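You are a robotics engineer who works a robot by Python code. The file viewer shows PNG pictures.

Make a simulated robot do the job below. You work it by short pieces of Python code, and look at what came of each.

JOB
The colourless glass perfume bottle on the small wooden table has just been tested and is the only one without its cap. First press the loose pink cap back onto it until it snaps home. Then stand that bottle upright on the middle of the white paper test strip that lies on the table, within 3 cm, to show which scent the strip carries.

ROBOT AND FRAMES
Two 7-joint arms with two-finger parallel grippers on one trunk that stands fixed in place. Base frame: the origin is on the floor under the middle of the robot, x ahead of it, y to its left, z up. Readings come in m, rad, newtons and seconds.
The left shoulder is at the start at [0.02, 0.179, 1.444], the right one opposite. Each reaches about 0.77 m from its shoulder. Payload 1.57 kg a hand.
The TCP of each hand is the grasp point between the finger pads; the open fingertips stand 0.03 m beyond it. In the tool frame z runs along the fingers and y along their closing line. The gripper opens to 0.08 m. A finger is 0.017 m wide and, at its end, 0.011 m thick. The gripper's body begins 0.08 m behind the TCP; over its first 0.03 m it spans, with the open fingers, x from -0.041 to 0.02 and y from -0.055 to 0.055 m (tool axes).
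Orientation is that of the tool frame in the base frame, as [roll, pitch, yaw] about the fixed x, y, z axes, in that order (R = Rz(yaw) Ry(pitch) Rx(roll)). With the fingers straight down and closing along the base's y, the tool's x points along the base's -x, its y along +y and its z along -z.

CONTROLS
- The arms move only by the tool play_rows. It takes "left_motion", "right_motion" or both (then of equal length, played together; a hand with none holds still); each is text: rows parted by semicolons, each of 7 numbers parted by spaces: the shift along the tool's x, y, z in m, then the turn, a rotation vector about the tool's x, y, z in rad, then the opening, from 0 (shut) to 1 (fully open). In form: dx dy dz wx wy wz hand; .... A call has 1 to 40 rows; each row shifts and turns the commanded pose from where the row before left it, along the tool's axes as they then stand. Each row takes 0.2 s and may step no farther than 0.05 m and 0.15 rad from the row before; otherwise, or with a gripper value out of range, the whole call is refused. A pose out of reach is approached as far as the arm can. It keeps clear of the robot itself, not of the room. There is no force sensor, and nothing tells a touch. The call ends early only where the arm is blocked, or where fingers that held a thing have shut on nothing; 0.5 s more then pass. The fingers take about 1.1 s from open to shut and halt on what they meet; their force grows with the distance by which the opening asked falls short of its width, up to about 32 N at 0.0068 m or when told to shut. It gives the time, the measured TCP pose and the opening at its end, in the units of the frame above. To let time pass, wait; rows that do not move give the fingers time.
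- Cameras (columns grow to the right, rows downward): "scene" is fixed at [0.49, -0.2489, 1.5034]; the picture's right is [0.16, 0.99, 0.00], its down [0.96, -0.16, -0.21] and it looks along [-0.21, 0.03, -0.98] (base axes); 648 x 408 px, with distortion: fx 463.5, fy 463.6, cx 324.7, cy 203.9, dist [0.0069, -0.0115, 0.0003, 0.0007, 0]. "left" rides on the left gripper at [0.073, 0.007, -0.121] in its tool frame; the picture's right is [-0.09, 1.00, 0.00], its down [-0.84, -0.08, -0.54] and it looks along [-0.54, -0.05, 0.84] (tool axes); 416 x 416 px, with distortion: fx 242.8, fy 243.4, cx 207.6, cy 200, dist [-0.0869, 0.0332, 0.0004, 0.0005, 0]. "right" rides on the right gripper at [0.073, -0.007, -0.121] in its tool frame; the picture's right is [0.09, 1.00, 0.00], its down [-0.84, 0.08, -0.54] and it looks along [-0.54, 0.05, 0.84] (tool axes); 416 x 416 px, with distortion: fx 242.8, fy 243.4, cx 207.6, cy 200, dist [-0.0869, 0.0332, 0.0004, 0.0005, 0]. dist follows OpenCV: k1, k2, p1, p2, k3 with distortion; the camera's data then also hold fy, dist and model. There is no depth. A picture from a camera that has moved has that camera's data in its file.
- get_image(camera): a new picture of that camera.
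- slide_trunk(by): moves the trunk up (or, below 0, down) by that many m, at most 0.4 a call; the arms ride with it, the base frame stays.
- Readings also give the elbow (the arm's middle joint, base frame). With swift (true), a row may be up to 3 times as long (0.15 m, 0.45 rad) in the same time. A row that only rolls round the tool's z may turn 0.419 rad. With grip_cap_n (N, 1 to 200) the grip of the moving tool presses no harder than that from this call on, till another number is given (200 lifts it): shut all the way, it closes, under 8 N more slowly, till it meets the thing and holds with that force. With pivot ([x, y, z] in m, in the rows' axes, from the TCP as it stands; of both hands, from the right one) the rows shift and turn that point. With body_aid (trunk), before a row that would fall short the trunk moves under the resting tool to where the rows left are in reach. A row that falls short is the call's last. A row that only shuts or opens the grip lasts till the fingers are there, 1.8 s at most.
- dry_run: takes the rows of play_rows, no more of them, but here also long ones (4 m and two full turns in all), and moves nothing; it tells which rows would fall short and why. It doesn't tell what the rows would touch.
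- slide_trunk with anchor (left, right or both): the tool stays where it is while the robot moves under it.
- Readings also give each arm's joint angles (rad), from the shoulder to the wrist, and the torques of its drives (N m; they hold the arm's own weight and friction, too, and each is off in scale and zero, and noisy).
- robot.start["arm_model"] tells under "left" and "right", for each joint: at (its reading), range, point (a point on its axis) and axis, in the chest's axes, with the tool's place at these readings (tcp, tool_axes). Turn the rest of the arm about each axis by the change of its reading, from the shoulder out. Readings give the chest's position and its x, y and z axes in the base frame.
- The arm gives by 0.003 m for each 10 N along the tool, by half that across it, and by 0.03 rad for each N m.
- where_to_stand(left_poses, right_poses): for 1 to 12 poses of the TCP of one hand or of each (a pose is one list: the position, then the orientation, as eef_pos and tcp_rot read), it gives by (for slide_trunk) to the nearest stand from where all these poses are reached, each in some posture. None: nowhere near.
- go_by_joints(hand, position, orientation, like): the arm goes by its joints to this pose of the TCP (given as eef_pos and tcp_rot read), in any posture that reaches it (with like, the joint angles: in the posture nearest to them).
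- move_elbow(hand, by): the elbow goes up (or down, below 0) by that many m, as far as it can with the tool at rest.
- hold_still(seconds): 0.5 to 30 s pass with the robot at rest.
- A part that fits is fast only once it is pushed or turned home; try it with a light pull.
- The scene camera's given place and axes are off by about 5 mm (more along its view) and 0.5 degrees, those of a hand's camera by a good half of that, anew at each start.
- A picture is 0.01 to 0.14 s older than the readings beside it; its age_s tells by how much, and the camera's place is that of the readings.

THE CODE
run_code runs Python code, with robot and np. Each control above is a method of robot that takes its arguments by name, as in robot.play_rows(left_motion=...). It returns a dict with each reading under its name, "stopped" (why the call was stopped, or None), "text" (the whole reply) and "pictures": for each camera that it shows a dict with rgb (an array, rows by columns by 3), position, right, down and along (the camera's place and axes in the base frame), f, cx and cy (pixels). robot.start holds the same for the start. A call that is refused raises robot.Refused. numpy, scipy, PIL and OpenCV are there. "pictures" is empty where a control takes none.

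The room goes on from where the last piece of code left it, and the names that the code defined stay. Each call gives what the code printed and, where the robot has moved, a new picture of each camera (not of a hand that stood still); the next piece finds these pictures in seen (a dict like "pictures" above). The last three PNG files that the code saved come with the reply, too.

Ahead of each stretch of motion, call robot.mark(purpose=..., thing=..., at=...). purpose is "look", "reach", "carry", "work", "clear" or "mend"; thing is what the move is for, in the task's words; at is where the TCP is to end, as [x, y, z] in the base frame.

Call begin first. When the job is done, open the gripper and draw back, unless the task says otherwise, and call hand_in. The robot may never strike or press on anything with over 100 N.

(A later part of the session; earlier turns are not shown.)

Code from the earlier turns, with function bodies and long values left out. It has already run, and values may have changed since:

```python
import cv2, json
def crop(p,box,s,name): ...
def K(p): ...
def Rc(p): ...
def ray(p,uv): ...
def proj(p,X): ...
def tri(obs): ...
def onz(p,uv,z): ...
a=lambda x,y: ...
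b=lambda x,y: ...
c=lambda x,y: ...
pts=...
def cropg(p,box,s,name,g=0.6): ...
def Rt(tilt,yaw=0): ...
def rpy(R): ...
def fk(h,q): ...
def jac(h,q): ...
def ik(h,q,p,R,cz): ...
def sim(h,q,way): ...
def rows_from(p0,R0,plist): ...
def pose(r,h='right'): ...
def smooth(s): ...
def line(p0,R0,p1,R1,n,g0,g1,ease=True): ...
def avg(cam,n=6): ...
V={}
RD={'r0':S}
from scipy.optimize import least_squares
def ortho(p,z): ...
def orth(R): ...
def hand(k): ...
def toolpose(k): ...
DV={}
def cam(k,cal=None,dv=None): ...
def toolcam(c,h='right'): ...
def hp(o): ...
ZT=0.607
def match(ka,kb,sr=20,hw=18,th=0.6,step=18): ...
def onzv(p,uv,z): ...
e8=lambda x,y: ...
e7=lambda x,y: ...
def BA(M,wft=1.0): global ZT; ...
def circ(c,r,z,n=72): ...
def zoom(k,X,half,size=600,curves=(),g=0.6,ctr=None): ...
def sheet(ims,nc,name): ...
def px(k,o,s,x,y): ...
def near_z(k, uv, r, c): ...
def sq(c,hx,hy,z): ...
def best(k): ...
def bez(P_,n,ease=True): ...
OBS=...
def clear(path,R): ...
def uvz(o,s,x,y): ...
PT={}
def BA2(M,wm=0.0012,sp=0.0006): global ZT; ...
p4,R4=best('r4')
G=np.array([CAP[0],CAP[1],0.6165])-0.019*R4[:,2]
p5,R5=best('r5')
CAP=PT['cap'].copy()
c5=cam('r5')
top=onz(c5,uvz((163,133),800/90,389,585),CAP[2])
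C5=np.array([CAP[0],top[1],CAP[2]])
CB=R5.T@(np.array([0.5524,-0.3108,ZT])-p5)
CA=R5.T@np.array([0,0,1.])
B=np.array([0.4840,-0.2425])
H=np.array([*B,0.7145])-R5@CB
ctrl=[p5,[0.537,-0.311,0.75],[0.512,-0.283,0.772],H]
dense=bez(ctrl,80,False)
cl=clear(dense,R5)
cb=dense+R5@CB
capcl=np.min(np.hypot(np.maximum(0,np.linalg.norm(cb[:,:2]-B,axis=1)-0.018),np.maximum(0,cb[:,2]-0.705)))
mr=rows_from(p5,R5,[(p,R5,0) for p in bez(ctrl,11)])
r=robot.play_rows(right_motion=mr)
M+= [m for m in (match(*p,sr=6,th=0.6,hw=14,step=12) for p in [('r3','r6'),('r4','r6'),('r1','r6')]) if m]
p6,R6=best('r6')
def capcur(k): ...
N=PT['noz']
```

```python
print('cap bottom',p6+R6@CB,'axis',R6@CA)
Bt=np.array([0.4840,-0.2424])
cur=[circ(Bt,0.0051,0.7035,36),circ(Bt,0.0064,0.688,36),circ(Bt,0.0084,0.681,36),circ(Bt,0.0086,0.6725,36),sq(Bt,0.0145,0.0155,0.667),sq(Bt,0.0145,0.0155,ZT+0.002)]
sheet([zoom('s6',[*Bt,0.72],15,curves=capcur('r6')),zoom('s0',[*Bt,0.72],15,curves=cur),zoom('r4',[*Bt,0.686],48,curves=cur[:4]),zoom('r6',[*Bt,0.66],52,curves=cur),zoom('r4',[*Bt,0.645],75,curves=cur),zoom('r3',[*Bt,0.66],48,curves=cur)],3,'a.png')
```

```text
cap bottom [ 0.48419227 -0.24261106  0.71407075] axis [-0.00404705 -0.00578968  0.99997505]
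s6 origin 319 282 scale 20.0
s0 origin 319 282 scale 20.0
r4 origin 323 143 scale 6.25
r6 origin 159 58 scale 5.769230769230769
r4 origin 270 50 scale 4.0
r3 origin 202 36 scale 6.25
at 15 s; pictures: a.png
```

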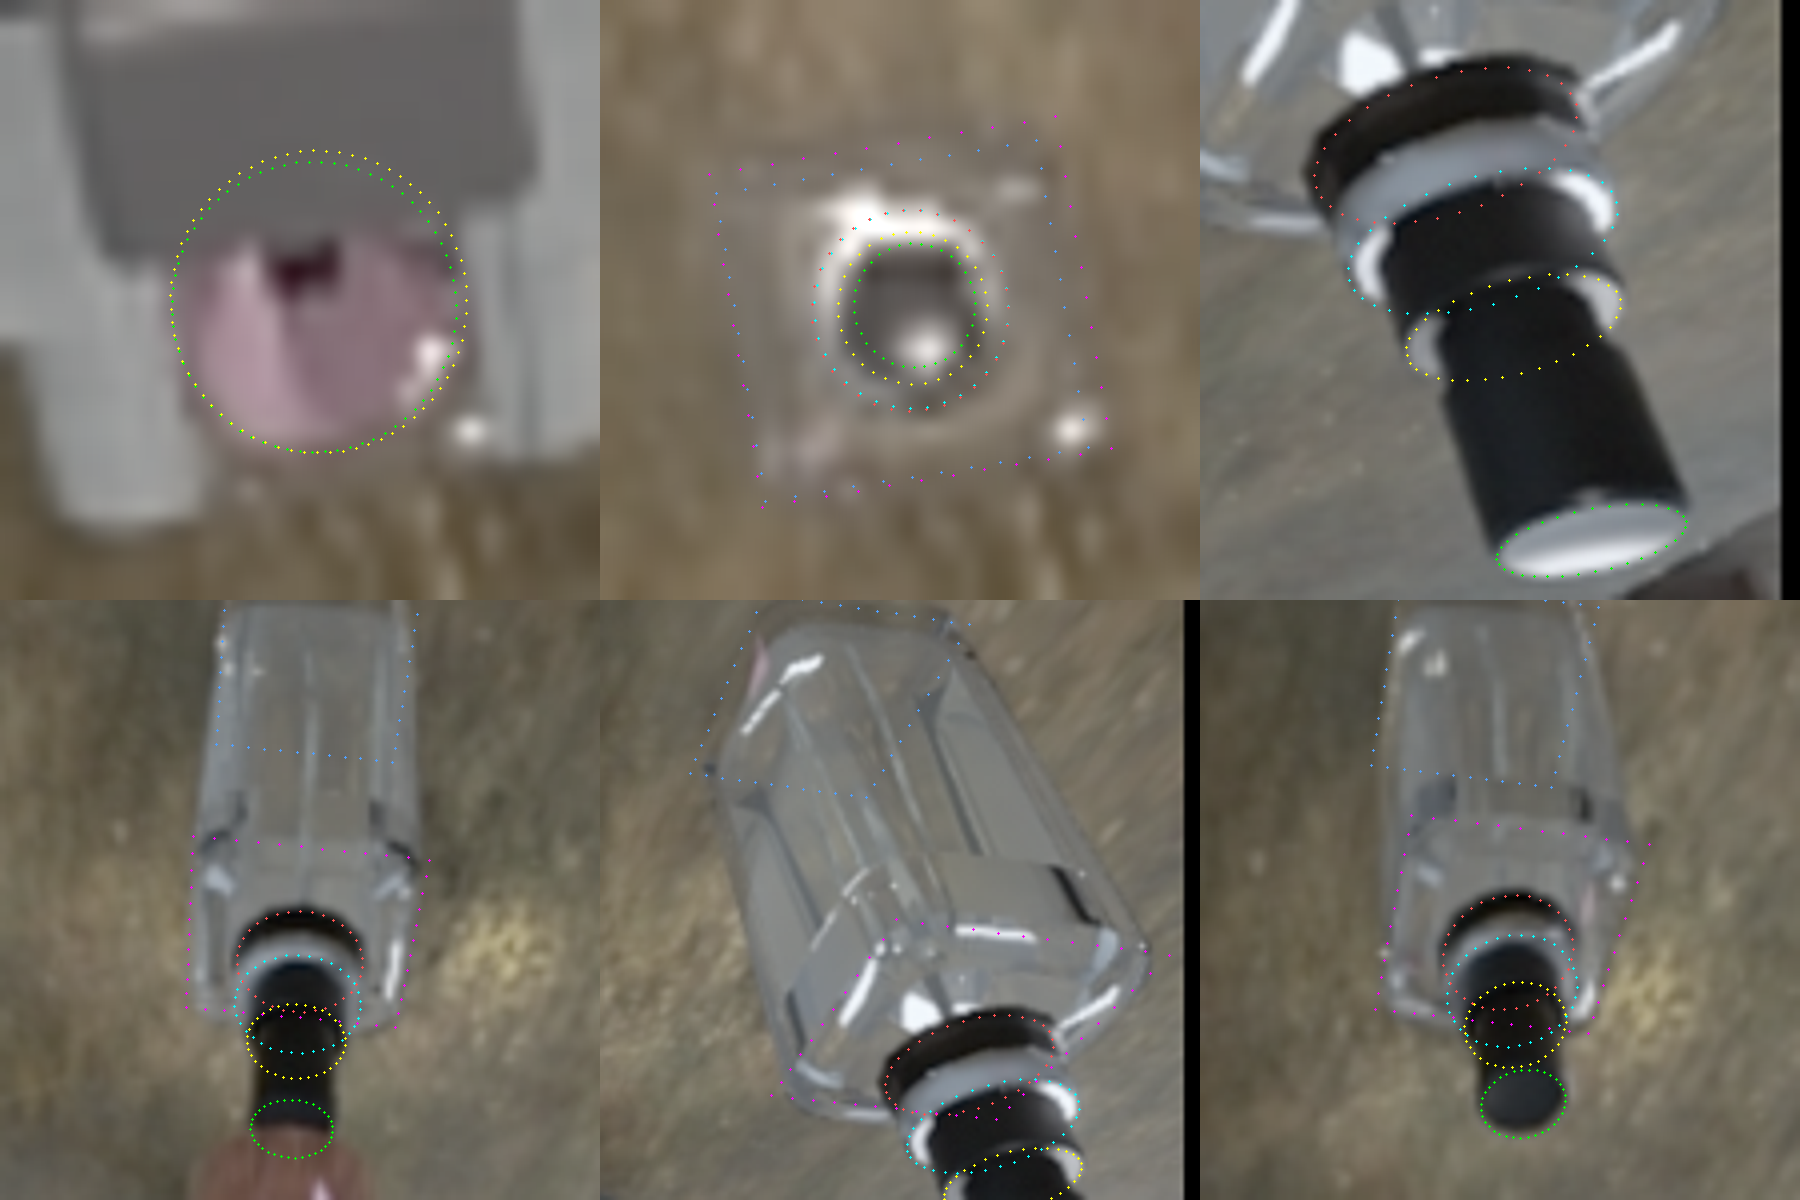

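```python
def tq(n=8):
    rs=[robot.get_image(camera='right') for i in range(n)]
    return np.mean([x['right_joint torques'] for x in rs],0) if 'right_joint torques' in rs[0] else None
TQ={'r6':tq()};print(TQ)
T1=p6+[0,0.0003,-0.032]
robot.mark(purpose='work',thing='pink cap, pressed onto the colourless perfume bottle',at=(p6+[0,0.0003,-0.039]).tolist())
r=robot.play_rows(right_motion=rows_from(p6,R6,[(p,R6,0) for p in bez([p6,T1],7)]));print(r['text'])
RD['r7']=r;V['r7']=avg('right');V['s7']=avg('scene');TQ['r7']=tq();print(TQ)
def reg(k,refs,**kw):
    ms=[m for m in (match(a_,k,sr=6,th=0.6,hw=14,step=12) for a_ in refs) if m]
    Xs=[onzv(cam(m[0]),m[2],ZT) for m in ms]
    f=lambda d:np.concatenate([((onzv(cam(k,None,d),m[3],ZT)-X)[:,:2]/0.0012).ravel() for m,X in zip(ms,Xs)]+[d/np.array([.0007]*3+[.0015]*3)])
    DV[k]=least_squares(f,np.zeros(6),x_scale=0.001).x;print(k,'dv',(DV[k]*1000).round(1))
    p,R=best(k);print('tcp',p.round(4),'cap bottom',(p+R@CB).round(4),'axis',(R@CA).round(3));return p,R
p7,R7=reg('r7',['r6','r3'])
sheet([zoom('r7',[*Bt,0.675],68,900,curves=capcur('r7')+cur[2:],g=0.5),zoom('r7',[*Bt,0.68],30,900,g=0.45)],2,'a.png')
```

```text
{'r6': None}
time_s: 17.1
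left_eef_pos: [0.2899, 0.1278, 0.6453]
left_tcp_rot: [-3.142, 0.0, -3.142]
left_opening: 0.0802
left_joint angles: [-0.037, 0.15, -0.3, 1.892, 0.136, -1.808, 0.34]
left_joint torques: [5.05, -0.1, 1.14, 4.67, 0.01, -0.01, 0.0]
left_elbow: [0.0377, 0.2142, 0.8191]
right_eef_pos: [0.4762, -0.2427, 0.7199]
right_tcp_rot: [3.14, 0.438, -3.138]
right_opening: 0.0225
right_joint angles: [0.36, 0.572, -0.405, 1.644, 0.501, -1.346, 0.386]
right_joint torques: [8.86, 4.87, 3.41, 3.64, -0.17, 0.41, 0.01]
right_elbow: [0.1301, -0.3275, 0.8846]
right joints allow a turn about the tool's z of: [2.967, -4.014]
trunk travel left (down, up): [-0.162, 0.408]
chest position: [0.0, 0.0005, 1.1096]
chest axes: [[1.0, 0.0, 0.0], [0.0, 1.0, 0.0], [0.0, 0.0, 1.0]]
{'r6': None, 'r7': None}
r6 r7 418 362 [1.  0.1] [0.5 0.6]
r3 r7 314 290 [1.1 0.2] [0.5 0.6]
r7 dv [ 0.2  0.5 -0.6 -0.5  1.4 -0.7]
tcp [ 0.4763 -0.2416  0.7197] cap bottom [ 0.4844 -0.2414  0.683 ] axis [-0.004 -0.006  1.   ]
r7 origin 139 84 scale 6.617647058823529
r7 origin 177 127 scale 15.0
at 17 s; pictures: scene, right, a.png
```

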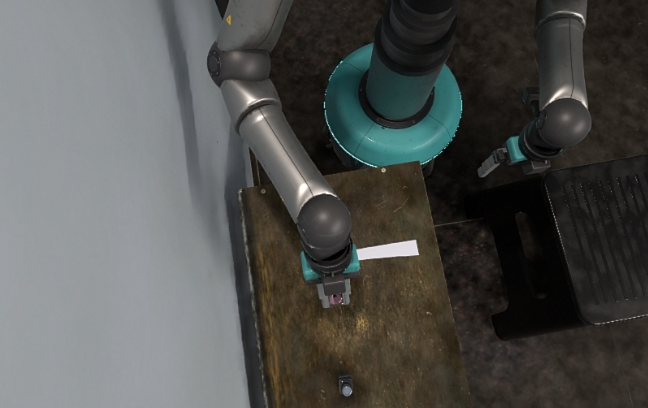

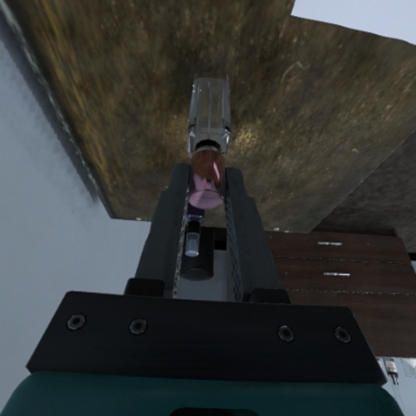

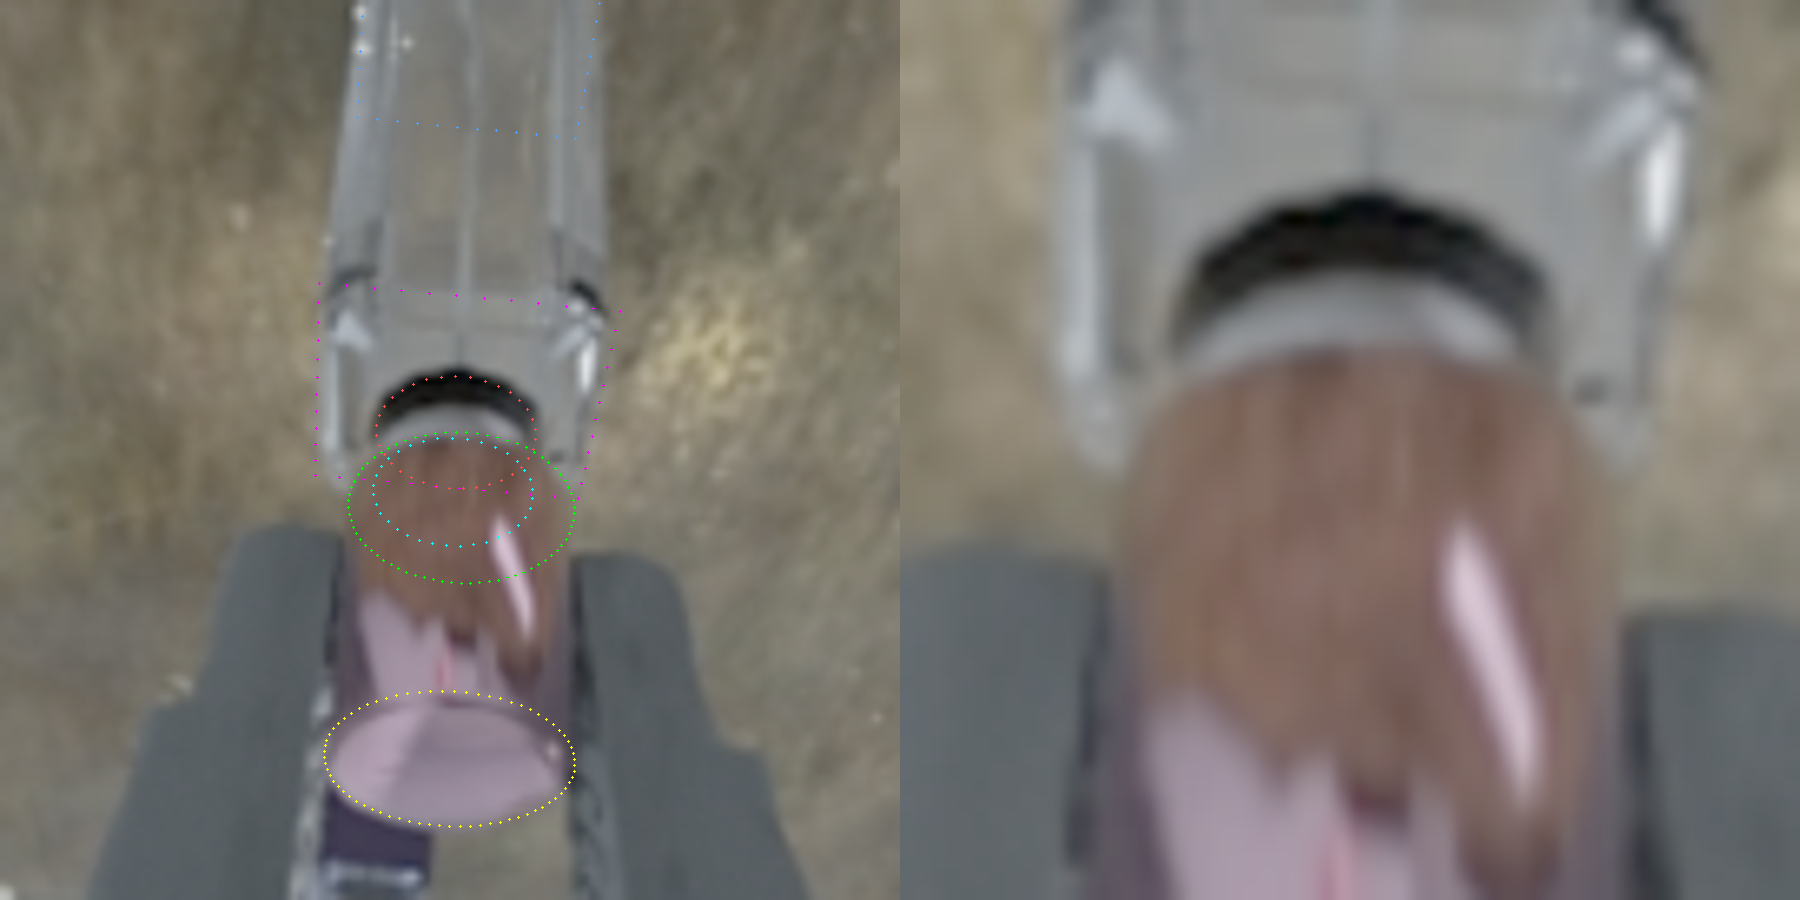

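```python
steps=[(0,-0.0005,-0.002),(0,-0.0007,-0.0045),(0,-0.0007,-0.007),(0,-0.0007,-0.009),(0.0002,-0.0007,-0.011),(0.0004,-0.0007,-0.0125),(0.0005,-0.0007,-0.013)]
r=robot.play_rows(right_motion=rows_from(p7,R7,[(p7+np.array(s),R7,0) for s in steps]));print(r['text'])
RD['r8']=r;V['r8']=avg('right');V['s8']=avg('scene')
p8,R8=reg('r8',['r6','r7'])
def force(k,ref='r7'):
    J=jac('right',RD[k]['right_joint angles'])[:3];dt=np.array(RD[k]['right_joint torques'])-np.array(RD[ref]['right_joint torques']);w=1/np.array([.5,.5,.3,.3,.08,.08,.05])
    return -np.linalg.lstsq(J.T*w[:,None],dt*w,rcond=None)[0].round(1)
print('force on hand',force('r8'))
sheet([zoom('r8',[*Bt,0.665],62,900,curves=capcur('r8')+cur[3:],g=0.5),zoom('r8',[*Bt,0.68],30,900,g=0.45)],2,'a.png')
```

```text
time_s: 18.6
left_eef_pos: [0.2896, 0.1279, 0.6454]
left_tcp_rot: [-3.142, 0.0, -3.142]
left_opening: 0.0802
left_joint angles: [-0.037, 0.15, -0.3, 1.89, 0.136, -1.808, 0.34]
left_joint torques: [4.97, -0.1, 1.03, 4.6, 0.02, 0.0, -0.02]
left_elbow: [0.0354, 0.2192, 0.8202]
right_eef_pos: [0.477, -0.2433, 0.7121]
right_tcp_rot: [3.138, 0.438, -3.138]
right_opening: 0.0225
right_joint angles: [0.354, 0.565, -0.408, 1.614, 0.496, -1.316, 0.375]
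right_joint torques: [6.55, 3.37, 1.86, 1.64, -0.19, 0.29, 0.04]
right_elbow: [0.1328, -0.3252, 0.8827]
right joints allow a turn about the tool's z of: [2.967, -4.014]
trunk travel left (down, up): [-0.162, 0.408]
chest position: [-0.0005, 0.0007, 1.1097]
chest axes: [[1.0, 0.0, 0.0005], [0.0, 1.0, -0.0002], [-0.0005, 0.0002, 1.0]]
r6 r8 392 379 [ 0.5 -0.2] [0.4 0.6]
r7 r8 448 415 [ 0.5 -0.3] [0.4 0.6]
r8 dv [ 0.5  0.7 -1.  -0.1 -0.1 -0.4]
tcp [ 0.4767 -0.2425  0.7102] cap bottom [ 0.4847 -0.2422  0.6735] axis [-0.004 -0.008  1.   ]
force on hand [-3.5 -0.1  8.5]
r8 origin 146 89 scale 7.258064516129032
r8 origin 177 137 scale 15.0
at 19 s; pictures: scene, right, a.png
```

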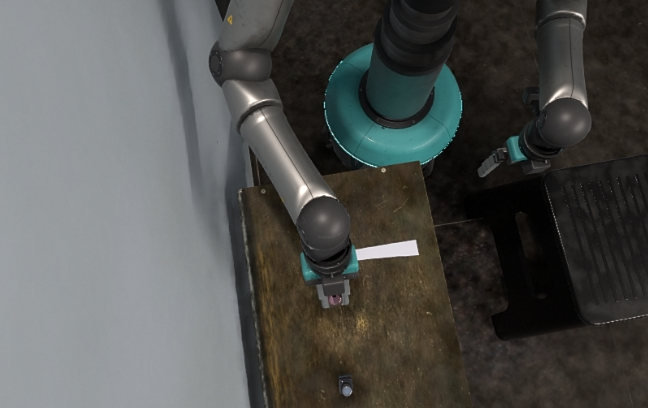

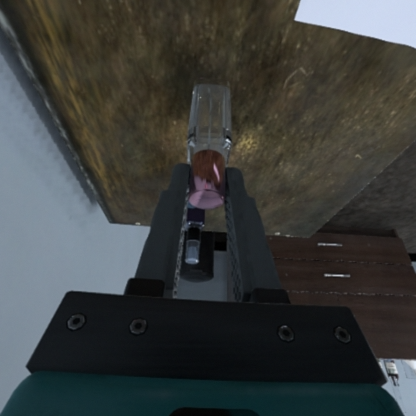

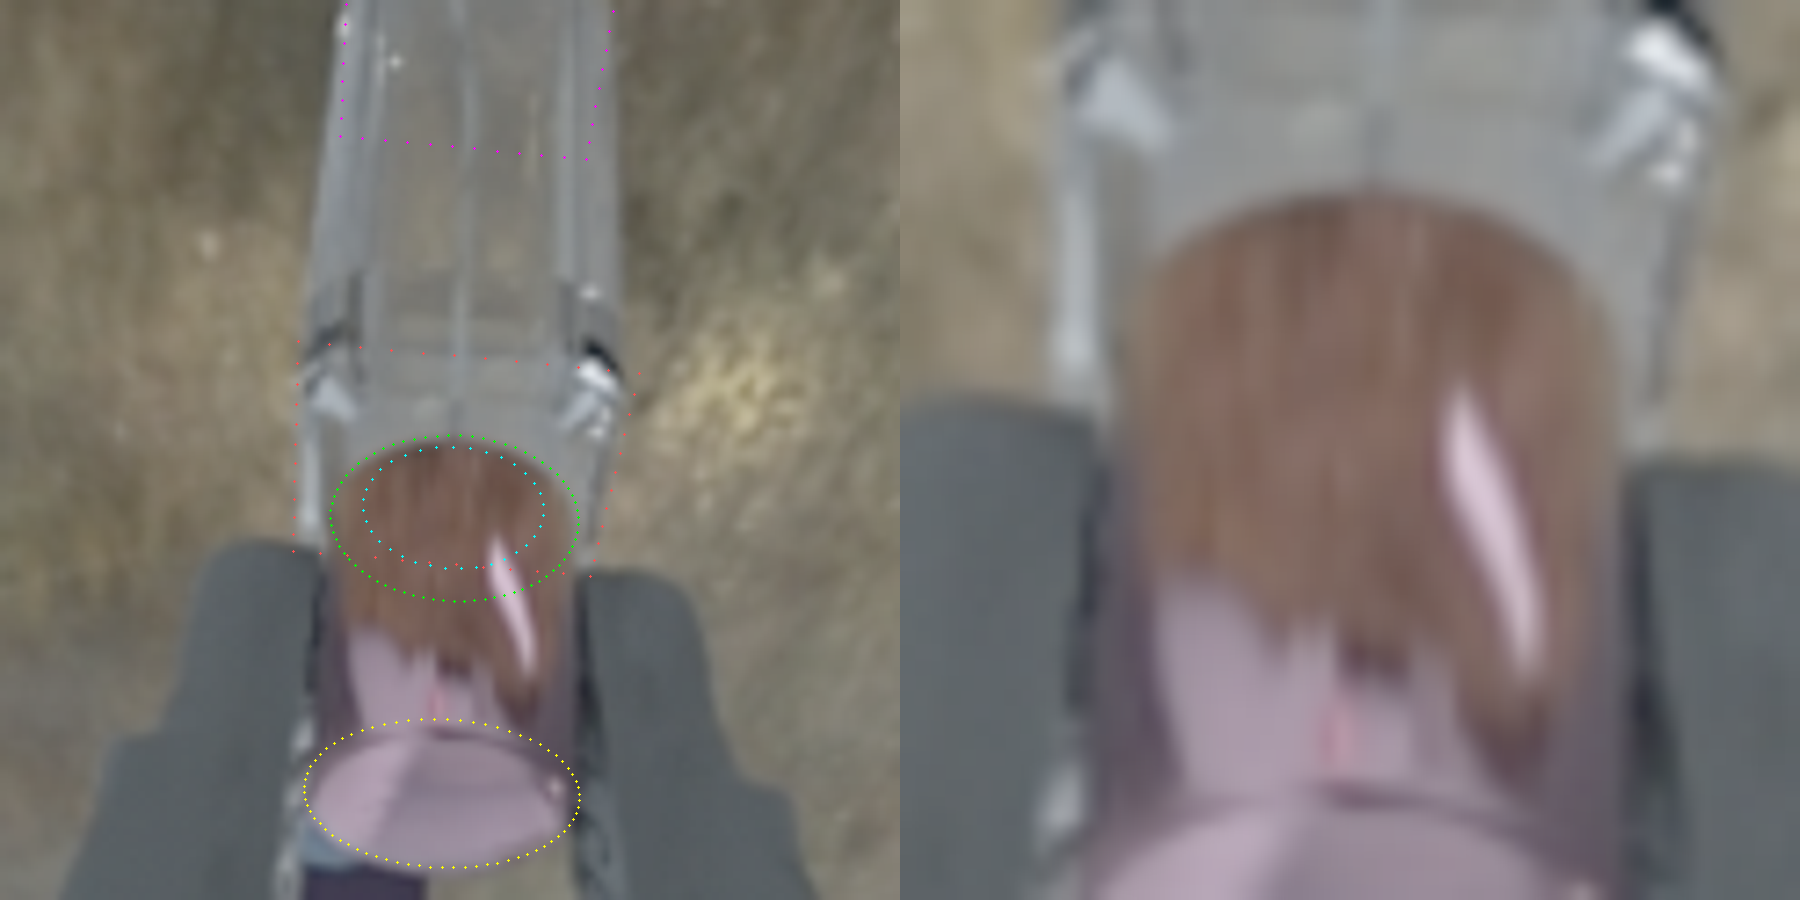

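```python
steps=[(0,0,-0.002),(0.0001,0,-0.004),(0.0002,0,-0.0055),(0.0002,0,-0.0065)]
r=robot.play_rows(right_motion=rows_from(p8,R8,[(p8+np.array(s),R8,0) for s in steps]));print(r['text'])
RD['r9']=r;V['r9']=avg('right');V['s9']=avg('scene')
p9,R9=reg('r9',['r6','r7','r8'])
print('force on hand',force('r9'))
for k in ['r6','r7','r8','r9']: print(k,(fk('right',RD[k]['right_joint angles'])[0]+[0,0,1.1096]).round(4))
sheet([zoom(k,None,70,900,g=0.5,ctr=(208,145)) for k in ['r8','r9']],2,'a.png')
def shift(ka,kb,box,sr=8):
    A=V[ka]['rgbf'].astype(np.float32);B_=V[kb]['rgbf'].astype(np.float32);u0,v0,u1,v1=box
    cc=cv2.matchTemplate(B_[v0-sr:v1+sr,u0-sr:u1+sr],A[v0:v1,u0:u1],cv2.TM_CCOEFF_NORMED);i,j=np.unravel_index(cc.argmax(),cc.shape)
    sub=lambda l,c,r:(l-r)/(2*(l-2*c+r))
    if min(i,j)==0 or max(i,j)==2*sr: return 'edge'
    return round(float(j-sr+sub(*cc[i,j-1:j+2])),2),round(float(i-sr+sub(*cc[i-1:i+2,j])),2),round(float(cc.max()),2)
BX={'cap top':(192,185,222,212),'cap rim':(196,147,220,156),'shoulder':(190,130,232,148),'foot':(196,84,227,105)}
for n,bx in BX.items(): print(n,shift('r7','r8',bx,14),shift('r8','r9',bx))
```

```text
time_s: 19.6
left_eef_pos: [0.2894, 0.1289, 0.6451]
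left_tcp_rot: [-3.142, 0.001, -3.142]
left_opening: 0.0802
left_joint angles: [-0.037, 0.15, -0.3, 1.89, 0.136, -1.808, 0.34]
left_joint torques: [5.02, -0.14, 1.09, 4.62, 0.01, -0.01, 0.0]
left_elbow: [0.0354, 0.2192, 0.8202]
right_eef_pos: [0.4774, -0.2433, 0.712]
right_tcp_rot: [3.141, 0.437, -3.14]
right_opening: 0.0225
right_joint angles: [0.356, 0.562, -0.41, 1.607, 0.494, -1.312, 0.374]
right_joint torques: [2.36, 2.36, 0.16, -1.41, 0.05, 0.27, 0.03]
right_elbow: [0.1318, -0.3246, 0.8807]
right joints allow a turn about the tool's z of: [2.967, -4.538]
trunk travel left (down, up): [-0.162, 0.408]
chest position: [-0.0024, 0.0008, 1.1092]
chest axes: [[1.0, 0.0, 0.0016], [0.0, 1.0, -0.0006], [-0.0016, 0.0006, 1.0]]
r6 r9 392 382 [ 0.  -0.8] [0.3 0.2]
r7 r9 449 416 [-0.  -0.8] [0.4 0.3]
r8 r9 591 535 [ 0.1 -0.9] [0.3 0.2]
r9 dv [-0.1  0.4 -0.4  0.5 -1.1  1.3]
tcp [ 0.477  -0.2426  0.71  ] cap bottom [ 0.4851 -0.2424  0.6733] axis [-0.005 -0.006  1.   ]
force on hand [-8.7 -0.9 21.1]
r6 [ 0.4755 -0.2438  0.7504]
r7 [ 0.4768 -0.242   0.7205]
r8 [ 0.4774 -0.2434  0.7108]
r9 [ 0.4782 -0.2431  0.7094]
r8 origin 138 75 scale 6.428571428571429
r9 origin 138 75 scale 6.428571428571429
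cap top (0.02, 0.08, 0.99) (-0.01, 0.0, 1.0)
cap rim (-0.16, -0.64, 0.61) (0.09, -0.01, 1.0)
shoulder (0.81, 9.75, 0.77) (0.07, 0.02, 0.97)
foot (0.14, 6.98, 0.93) (0.02, -0.79, 0.89)
at 20 s; pictures: scene, a.png
```

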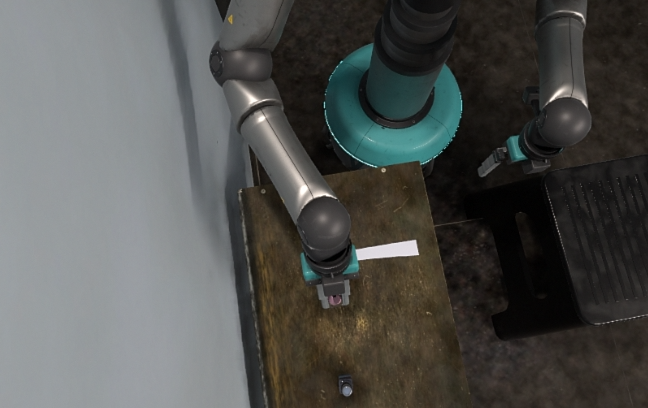

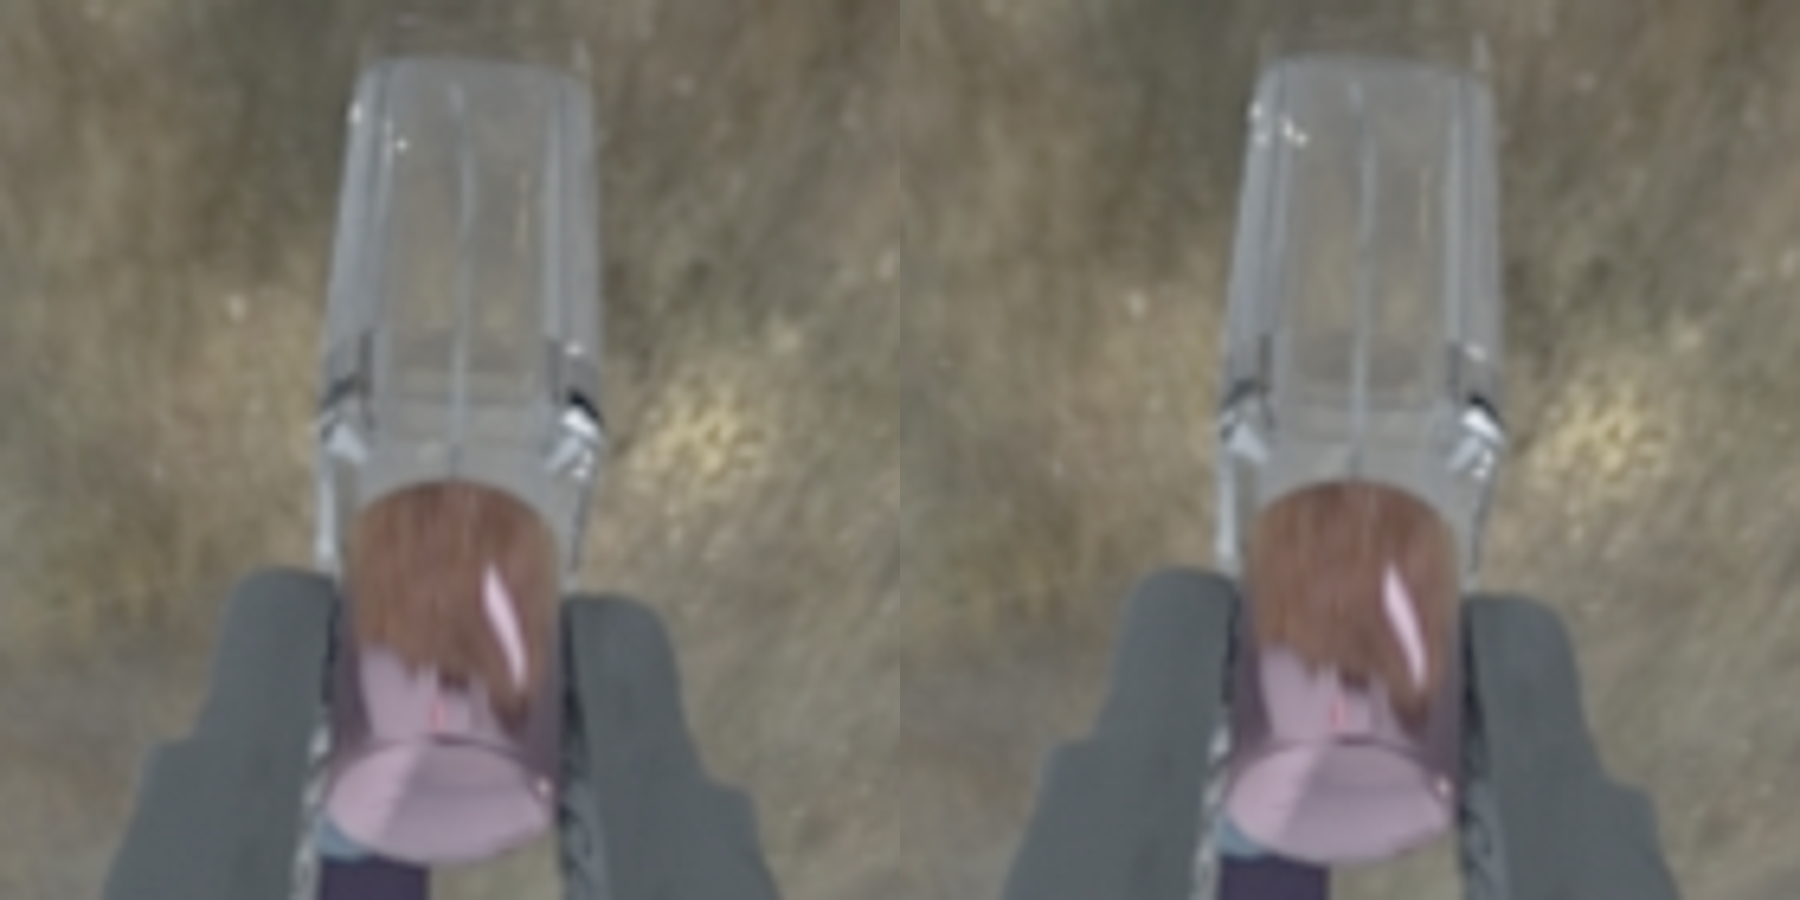

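```python
robot.mark(purpose='work',thing='pink cap on the perfume bottle, light pull to check the snap',at=[0.4765,-0.2425,0.7215])
steps=[(0,0,0.003),(-0.0002,0,0.007),(-0.0005,0,0.011),(-0.0006,0,0.015),(-0.0006,0,0.019),(-0.0006,0,0.022)]
r=robot.play_rows(right_motion=rows_from(p9,R9,[(p9+np.array(s),R9,0) for s in steps]));print(r['text'])
RD['r10']=r;V['r10']=avg('right')
p10,R10=reg('r10',['r6','r7','r8'])
print('force on hand',force('r10'))
for n,bx in BX.items(): print(n,shift('r9','r10',bx,14))
sheet([zoom(k,None,70,900,g=0.5,ctr=(208,145)) for k in ['r9','r10']],2,'a.png')
```

```text
time_s: 21.1
left_eef_pos: [0.2899, 0.1288, 0.6462]
left_tcp_rot: [-3.142, 0.0, -3.142]
left_opening: 0.0802
left_joint angles: [-0.037, 0.15, -0.3, 1.892, 0.136, -1.81, 0.34]
left_joint torques: [4.98, -0.11, 1.12, 4.54, 0.02, 0.01, 0.0]
left_elbow: [0.0382, 0.2133, 0.8213]
right_eef_pos: [0.4769, -0.2426, 0.7217]
right_tcp_rot: [3.139, 0.435, -3.138]
right_opening: 0.0225
right_joint angles: [0.36, 0.576, -0.401, 1.648, 0.504, -1.353, 0.384]
right_joint torques: [10.47, 4.9, 3.57, 3.85, -0.08, 0.4, 0.05]
right_elbow: [0.1334, -0.3288, 0.8864]
right joints allow a turn about the tool's z of: [2.967, -4.014]
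trunk travel left (down, up): [-0.162, 0.408]
chest position: [0.0001, -0.0001, 1.1088]
chest axes: [[1.0, 0.0, -0.0001], [0.0, 1.0, 0.0], [0.0001, 0.0, 1.0]]
r6 r10 423 385 [1.  0.1] [0.3 0.4]
r7 r10 566 547 [ 1.1 -0.2] [0.4 0.6]
r8 r10 437 397 [1.  0.1] [0.3 0.4]
r10 dv [-0.3  0.3 -0.8 -0.9 -0.5  0.6]
tcp [ 0.476  -0.2429  0.7205] cap bottom [ 0.484  -0.2427  0.6838] axis [-0.003 -0.007  1.   ]
force on hand [ 1.  -0.3 -2.1]
cap top (0.09, -0.05, 0.99)
cap rim (-0.08, -0.08, 0.99)
shoulder (0.03, -0.09, 0.98)
foot (0.1, 0.52, 0.72)
r9 origin 138 75 scale 6.428571428571429
r10 origin 138 75 scale 6.428571428571429
at 21 s; pictures: scene, right, a.png
```

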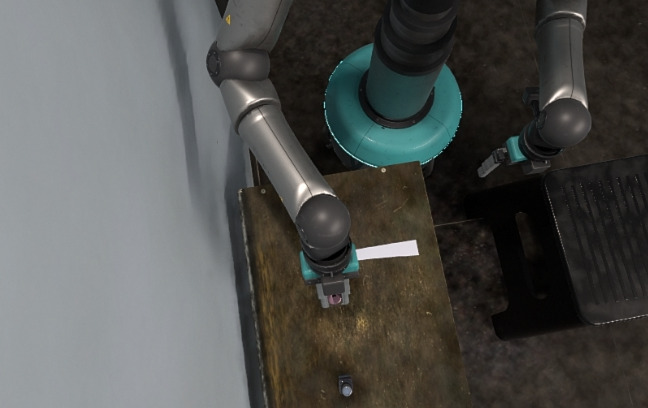

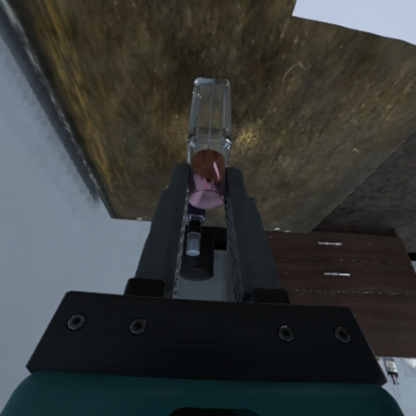

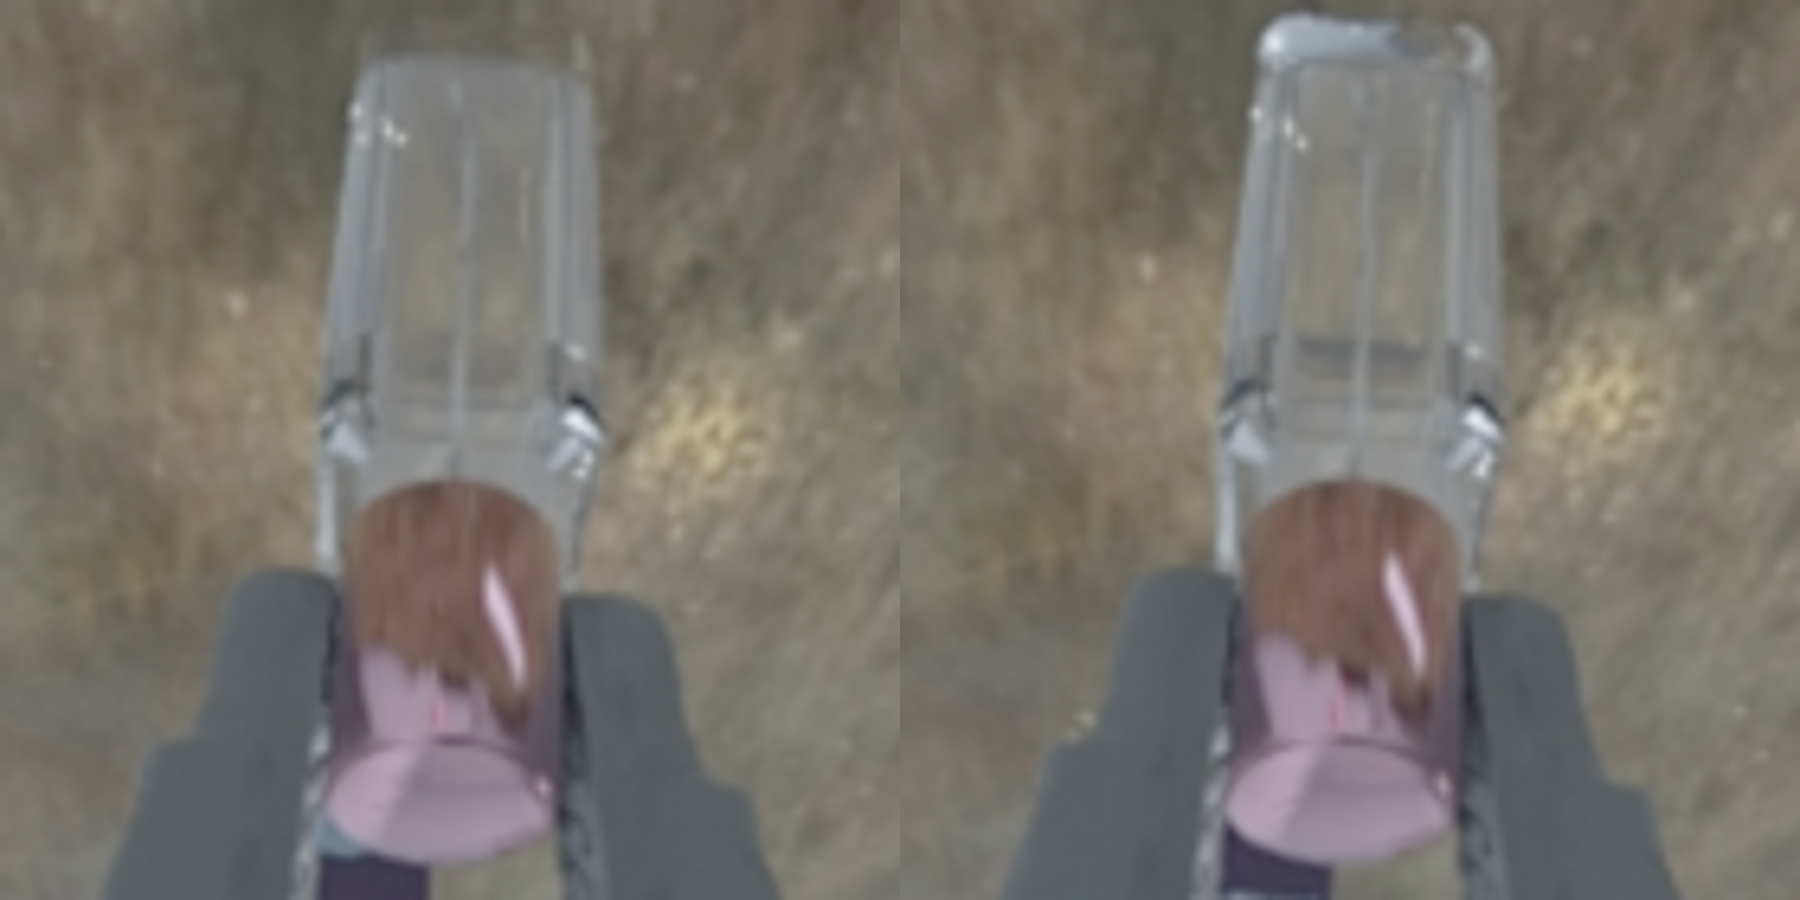

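```python
strip=[tri([(cam('s0'),pts[k][0][1]),(cam('r0'),pts[k][1][1]),(cam('l0'),pts[k][2][1])])[0] for k in ['s1','s2','s3','s4']];SM=np.mean(strip,0);print(SM)
off=R10@CB
D=np.array([SM[0]-off[0],SM[1]-off[1],0.7096])
ctrl=[p10,[p10[0]-0.01,p10[1]+0.016,0.737],[D[0],D[1],0.742],[D[0],D[1],0.734],[D[0],D[1],0.7145]]
path=list(bez(ctrl,11))+[np.array([D[0],D[1],z]) for z in (0.7122,0.7106,0.7096)]
cl=clear(bez(ctrl,50),R10);print(cl,np.round(path,4))
mr=rows_from(p10,R10,[(p,R10,0) for p in path]);d=robot.dry_run(right_motion=mr)['text'];print(d)
assert cl['pink']>0.02 and 'every row' in d
robot.mark(purpose='carry',thing='capped perfume bottle, to the middle of the white paper test strip',at=D.tolist())
r=robot.play_rows(right_motion=mr);print(r['text'])
RD['r11']=r;V['r11']=avg('right');V['s11']=avg('scene')
p11,R11=reg('r11',['s0','r6','r3'])
print('force on hand',force('r11'))
for n,bx in BX.items(): print(n,shift('r10','r11',bx,14))
def seg(a_,b_): return np.linspace(a_,b_,20)
sheet([zoom('r11',None,100,900,g=0.8,ctr=(208,125),curves=[circ(SM,0.002,ZT),sq(SM[:2],0.0145,0.0155,ZT),np.vstack([seg(strip[0],strip[2]),seg(strip[1],strip[3])])])],1,'a.png')
```

```text
[ 0.41235 -0.12955  0.59745]
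{'bottle': np.float64(0.0), 'pink': np.float64(0.0569), 'blue': np.float64(0.1291)} [[ 0.4745 -0.2405  0.7225]
 [ 0.4698 -0.2331  0.7261]
 [ 0.4625 -0.2216  0.7296]
 [ 0.4533 -0.207   0.7325]
 [ 0.4429 -0.1906  0.7346]
 [ 0.4321 -0.1736  0.7357]
 [ 0.4217 -0.1572  0.7355]
 [ 0.4124 -0.1426  0.7332]
 [ 0.4058 -0.1321  0.7268]
 [ 0.4044 -0.1298  0.718 ]
 [ 0.4043 -0.1298  0.7145]
 [ 0.4043 -0.1298  0.7122]
 [ 0.4043 -0.1298  0.7106]
 [ 0.4043 -0.1298  0.7096]]
every row is in reach
time_s: 24.2
left_eef_pos: [0.2898, 0.1288, 0.6461]
left_tcp_rot: [-3.142, 0.0, -3.142]
left_opening: 0.0802
left_joint angles: [-0.037, 0.15, -0.3, 1.892, 0.136, -1.81, 0.34]
left_joint torques: [5.09, -0.11, 1.1, 4.62, 0.01, 0.0, -0.01]
left_elbow: [0.0382, 0.2133, 0.8213]
right_eef_pos: [0.4052, -0.1303, 0.7103]
right_tcp_rot: [3.138, 0.438, -3.139]
right_opening: 0.0225
right_joint angles: [0.23, 0.443, -0.585, 1.93, 0.243, -1.501, 0.663]
right_joint torques: [7.21, 1.47, 2.63, 3.96, -0.16, 0.22, 0.06]
right_elbow: [0.1027, -0.2923, 0.8528]
right joints allow a turn about the tool's z of: [1.92, -5.061]
trunk travel left (down, up): [-0.162, 0.408]
chest position: [-0.0001, -0.0001, 1.1087]
chest axes: [[1.0, 0.0, 0.0001], [0.0, 1.0, 0.0], [-0.0001, 0.0, 1.0]]
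s0 r11 326 307 [ 0.1 -0.2] [0.3 0.4]
r6 r11 224 213 [ 0.  -0.1] [0.3 0.4]
r3 r11 190 179 [ 0.1 -0. ] [0.5 0.4]
r11 dv [-0.2  0.6  0.6 -1.2  1.5 -0.4]
tcp [ 0.4056 -0.1293  0.711 ] cap bottom [ 0.4137 -0.1291  0.6742] axis [-0.004 -0.007  1.   ]
force on hand [ 1.4 -0.6 -0.2]
cap top (-0.67, -0.15, 0.86)
cap rim (1.07, 8.12, 0.52)
shoulder (0.05, 0.03, 0.7)
foot (-3.07, 12.18, 0.47)
r11 origin 108 25 scale 4.5
at 24 s; pictures: scene, right, a.png
```

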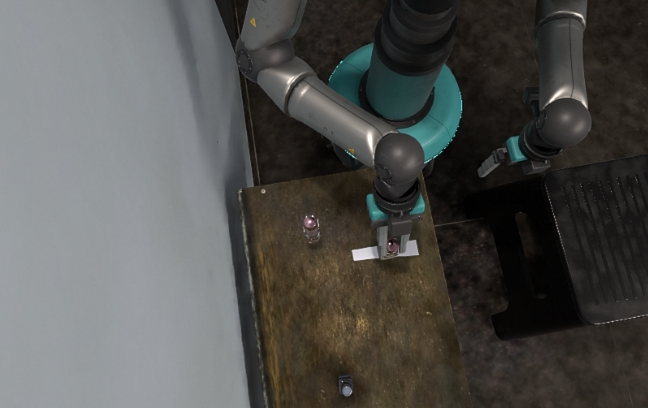

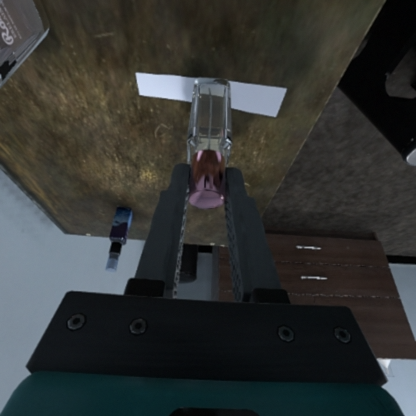

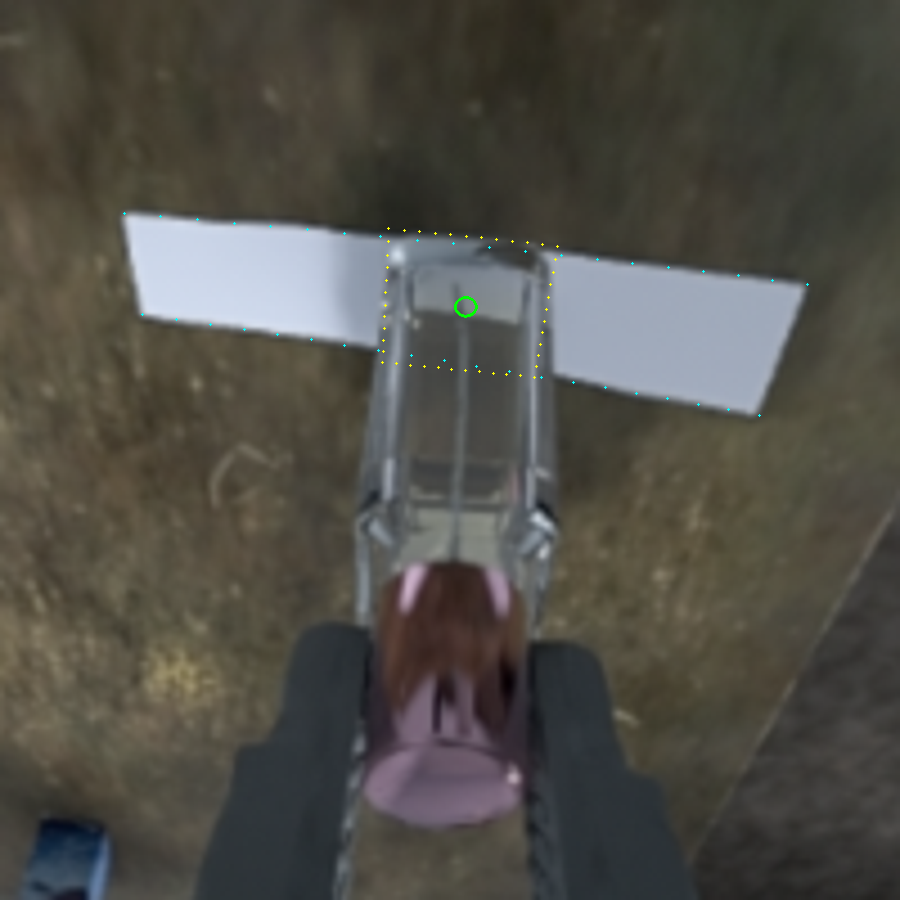

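```python
E=p11+np.array([-0.03,0,0.095])
sim('right',RD['r11']['right_joint angles'],[(p11,25,1.109),(E,25,1.109)])
pd=p11+[0,0,-0.0004]
mr=rows_from(p11,R11,[(pd,R11,0),(pd,R11,0.6)]+[(p,R11,g) for p,g in zip(bez([pd,E],7),np.linspace(0.66,1,7))])
d=robot.dry_run(right_motion=mr)['text'];print(d);assert 'every row' in d
robot.mark(purpose='clear',thing='capped perfume bottle on the test strip',at=E.tolist())
r=robot.play_rows(right_motion=mr);print(r['text'])
RD['r12']=r;V['r12']=avg('right');V['s12']=avg('scene')
p12,R12=reg('r12',['s0','r11'])
Bf=np.array([0.4135,-0.1295])
cur=[circ(Bf,0.0118,0.6738),circ(Bf,0.0118,0.7043),sq(Bf,0.0145,0.0155,ZT),circ(SM,0.002,ZT)]
sheet([zoom('r12',[*Bf,0.66],60,800,curves=cur,g=0.7),zoom('s12',[*Bf,0.66],45,800,curves=cur,g=0.8)],2,'a.png')
for n,bx in {'pink bottle':(300,210,324,246),'blue bottle':(335,372,357,399)}.items(): print(n,shift('s0','s12',bx,6))
```

```text
[ 0.37560166 -0.12930169  0.80598446] 25 1.109 q [ 0.3   0.46 -0.52  2.25  0.33 -1.87  0.71] e 0.0000 elbow [ 0.122 -0.296  0.861] min y -0.296
every row is in reach
time_s: 26.6
left_eef_pos: [0.2898, 0.1288, 0.6461]
left_tcp_rot: [-3.142, 0.0, -3.142]
left_opening: 0.0802
left_joint angles: [-0.037, 0.15, -0.3, 1.892, 0.136, -1.81, 0.34]
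left_joint torques: [5.01, -0.13, 1.07, 4.72, 0.02, -0.01, -0.01]
left_elbow: [0.0382, 0.2133, 0.8213]
right_eef_pos: [0.3752, -0.1295, 0.8059]
right_tcp_rot: [-3.14, 0.434, -3.134]
right_opening: 0.08
right_joint angles: [0.297, 0.457, -0.517, 2.246, 0.335, -1.871, 0.703]
right_joint torques: [7.9, 1.5, 2.58, 3.19, -0.19, 0.24, 0.05]
right_elbow: [0.1228, -0.2947, 0.862]
right joints allow a turn about the tool's z of: [1.92, -4.887]
trunk travel left (down, up): [-0.162, 0.408]
chest position: [-0.0001, -0.0001, 1.1087]
chest axes: [[1.0, 0.0, 0.0001], [0.0, 1.0, 0.0], [-0.0001, 0.0, 1.0]]
s0 r12 485 468 [ 0.9 -0.3] [0.3 0.2]
r11 r12 412 380 [ 0.9 -0.3] [0.3 0.3]
r12 dv [-0.7 -0.1 -0.5  0.8 -0.5  0. ]
tcp [ 0.3745 -0.1293  0.8051] cap bottom [ 0.3824 -0.1291  0.7684] axis [-0.    -0.005  1.   ]
r12 origin 149 42 scale 6.666666666666667
s12 origin 344 203 scale 8.88888888888889
pink bottle (-0.0, -0.01, 0.99)
blue bottle (-0.0, -0.0, 1.0)
at 27 s; pictures: scene, right, a.png
```

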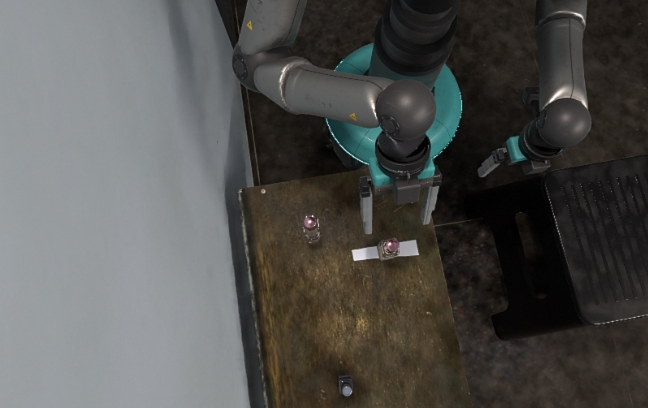

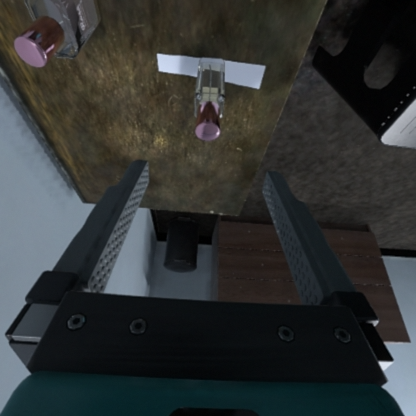

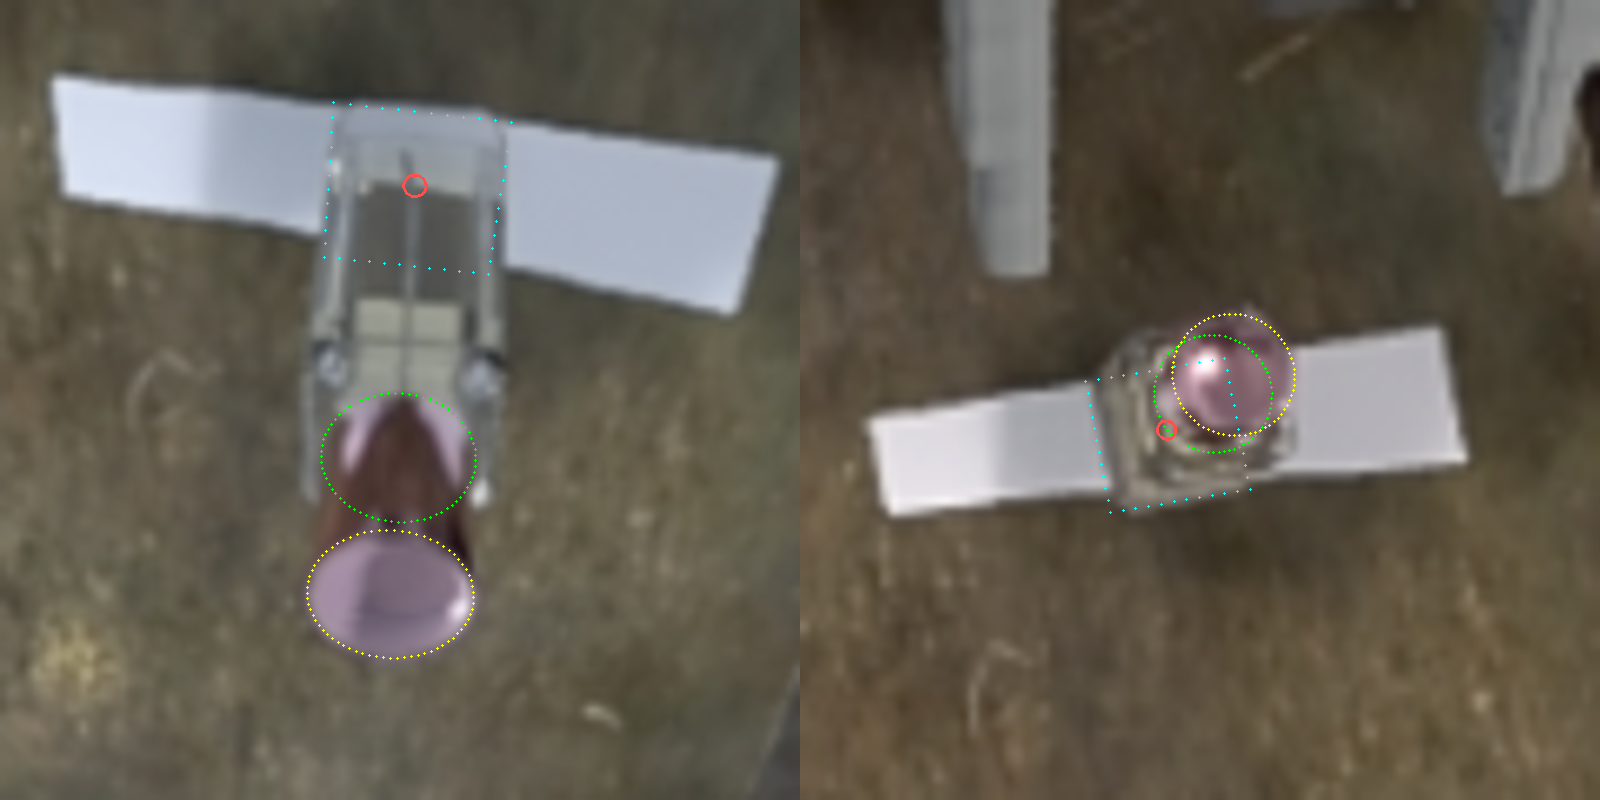

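Request:
hand_in()

```text
Handed in.
```

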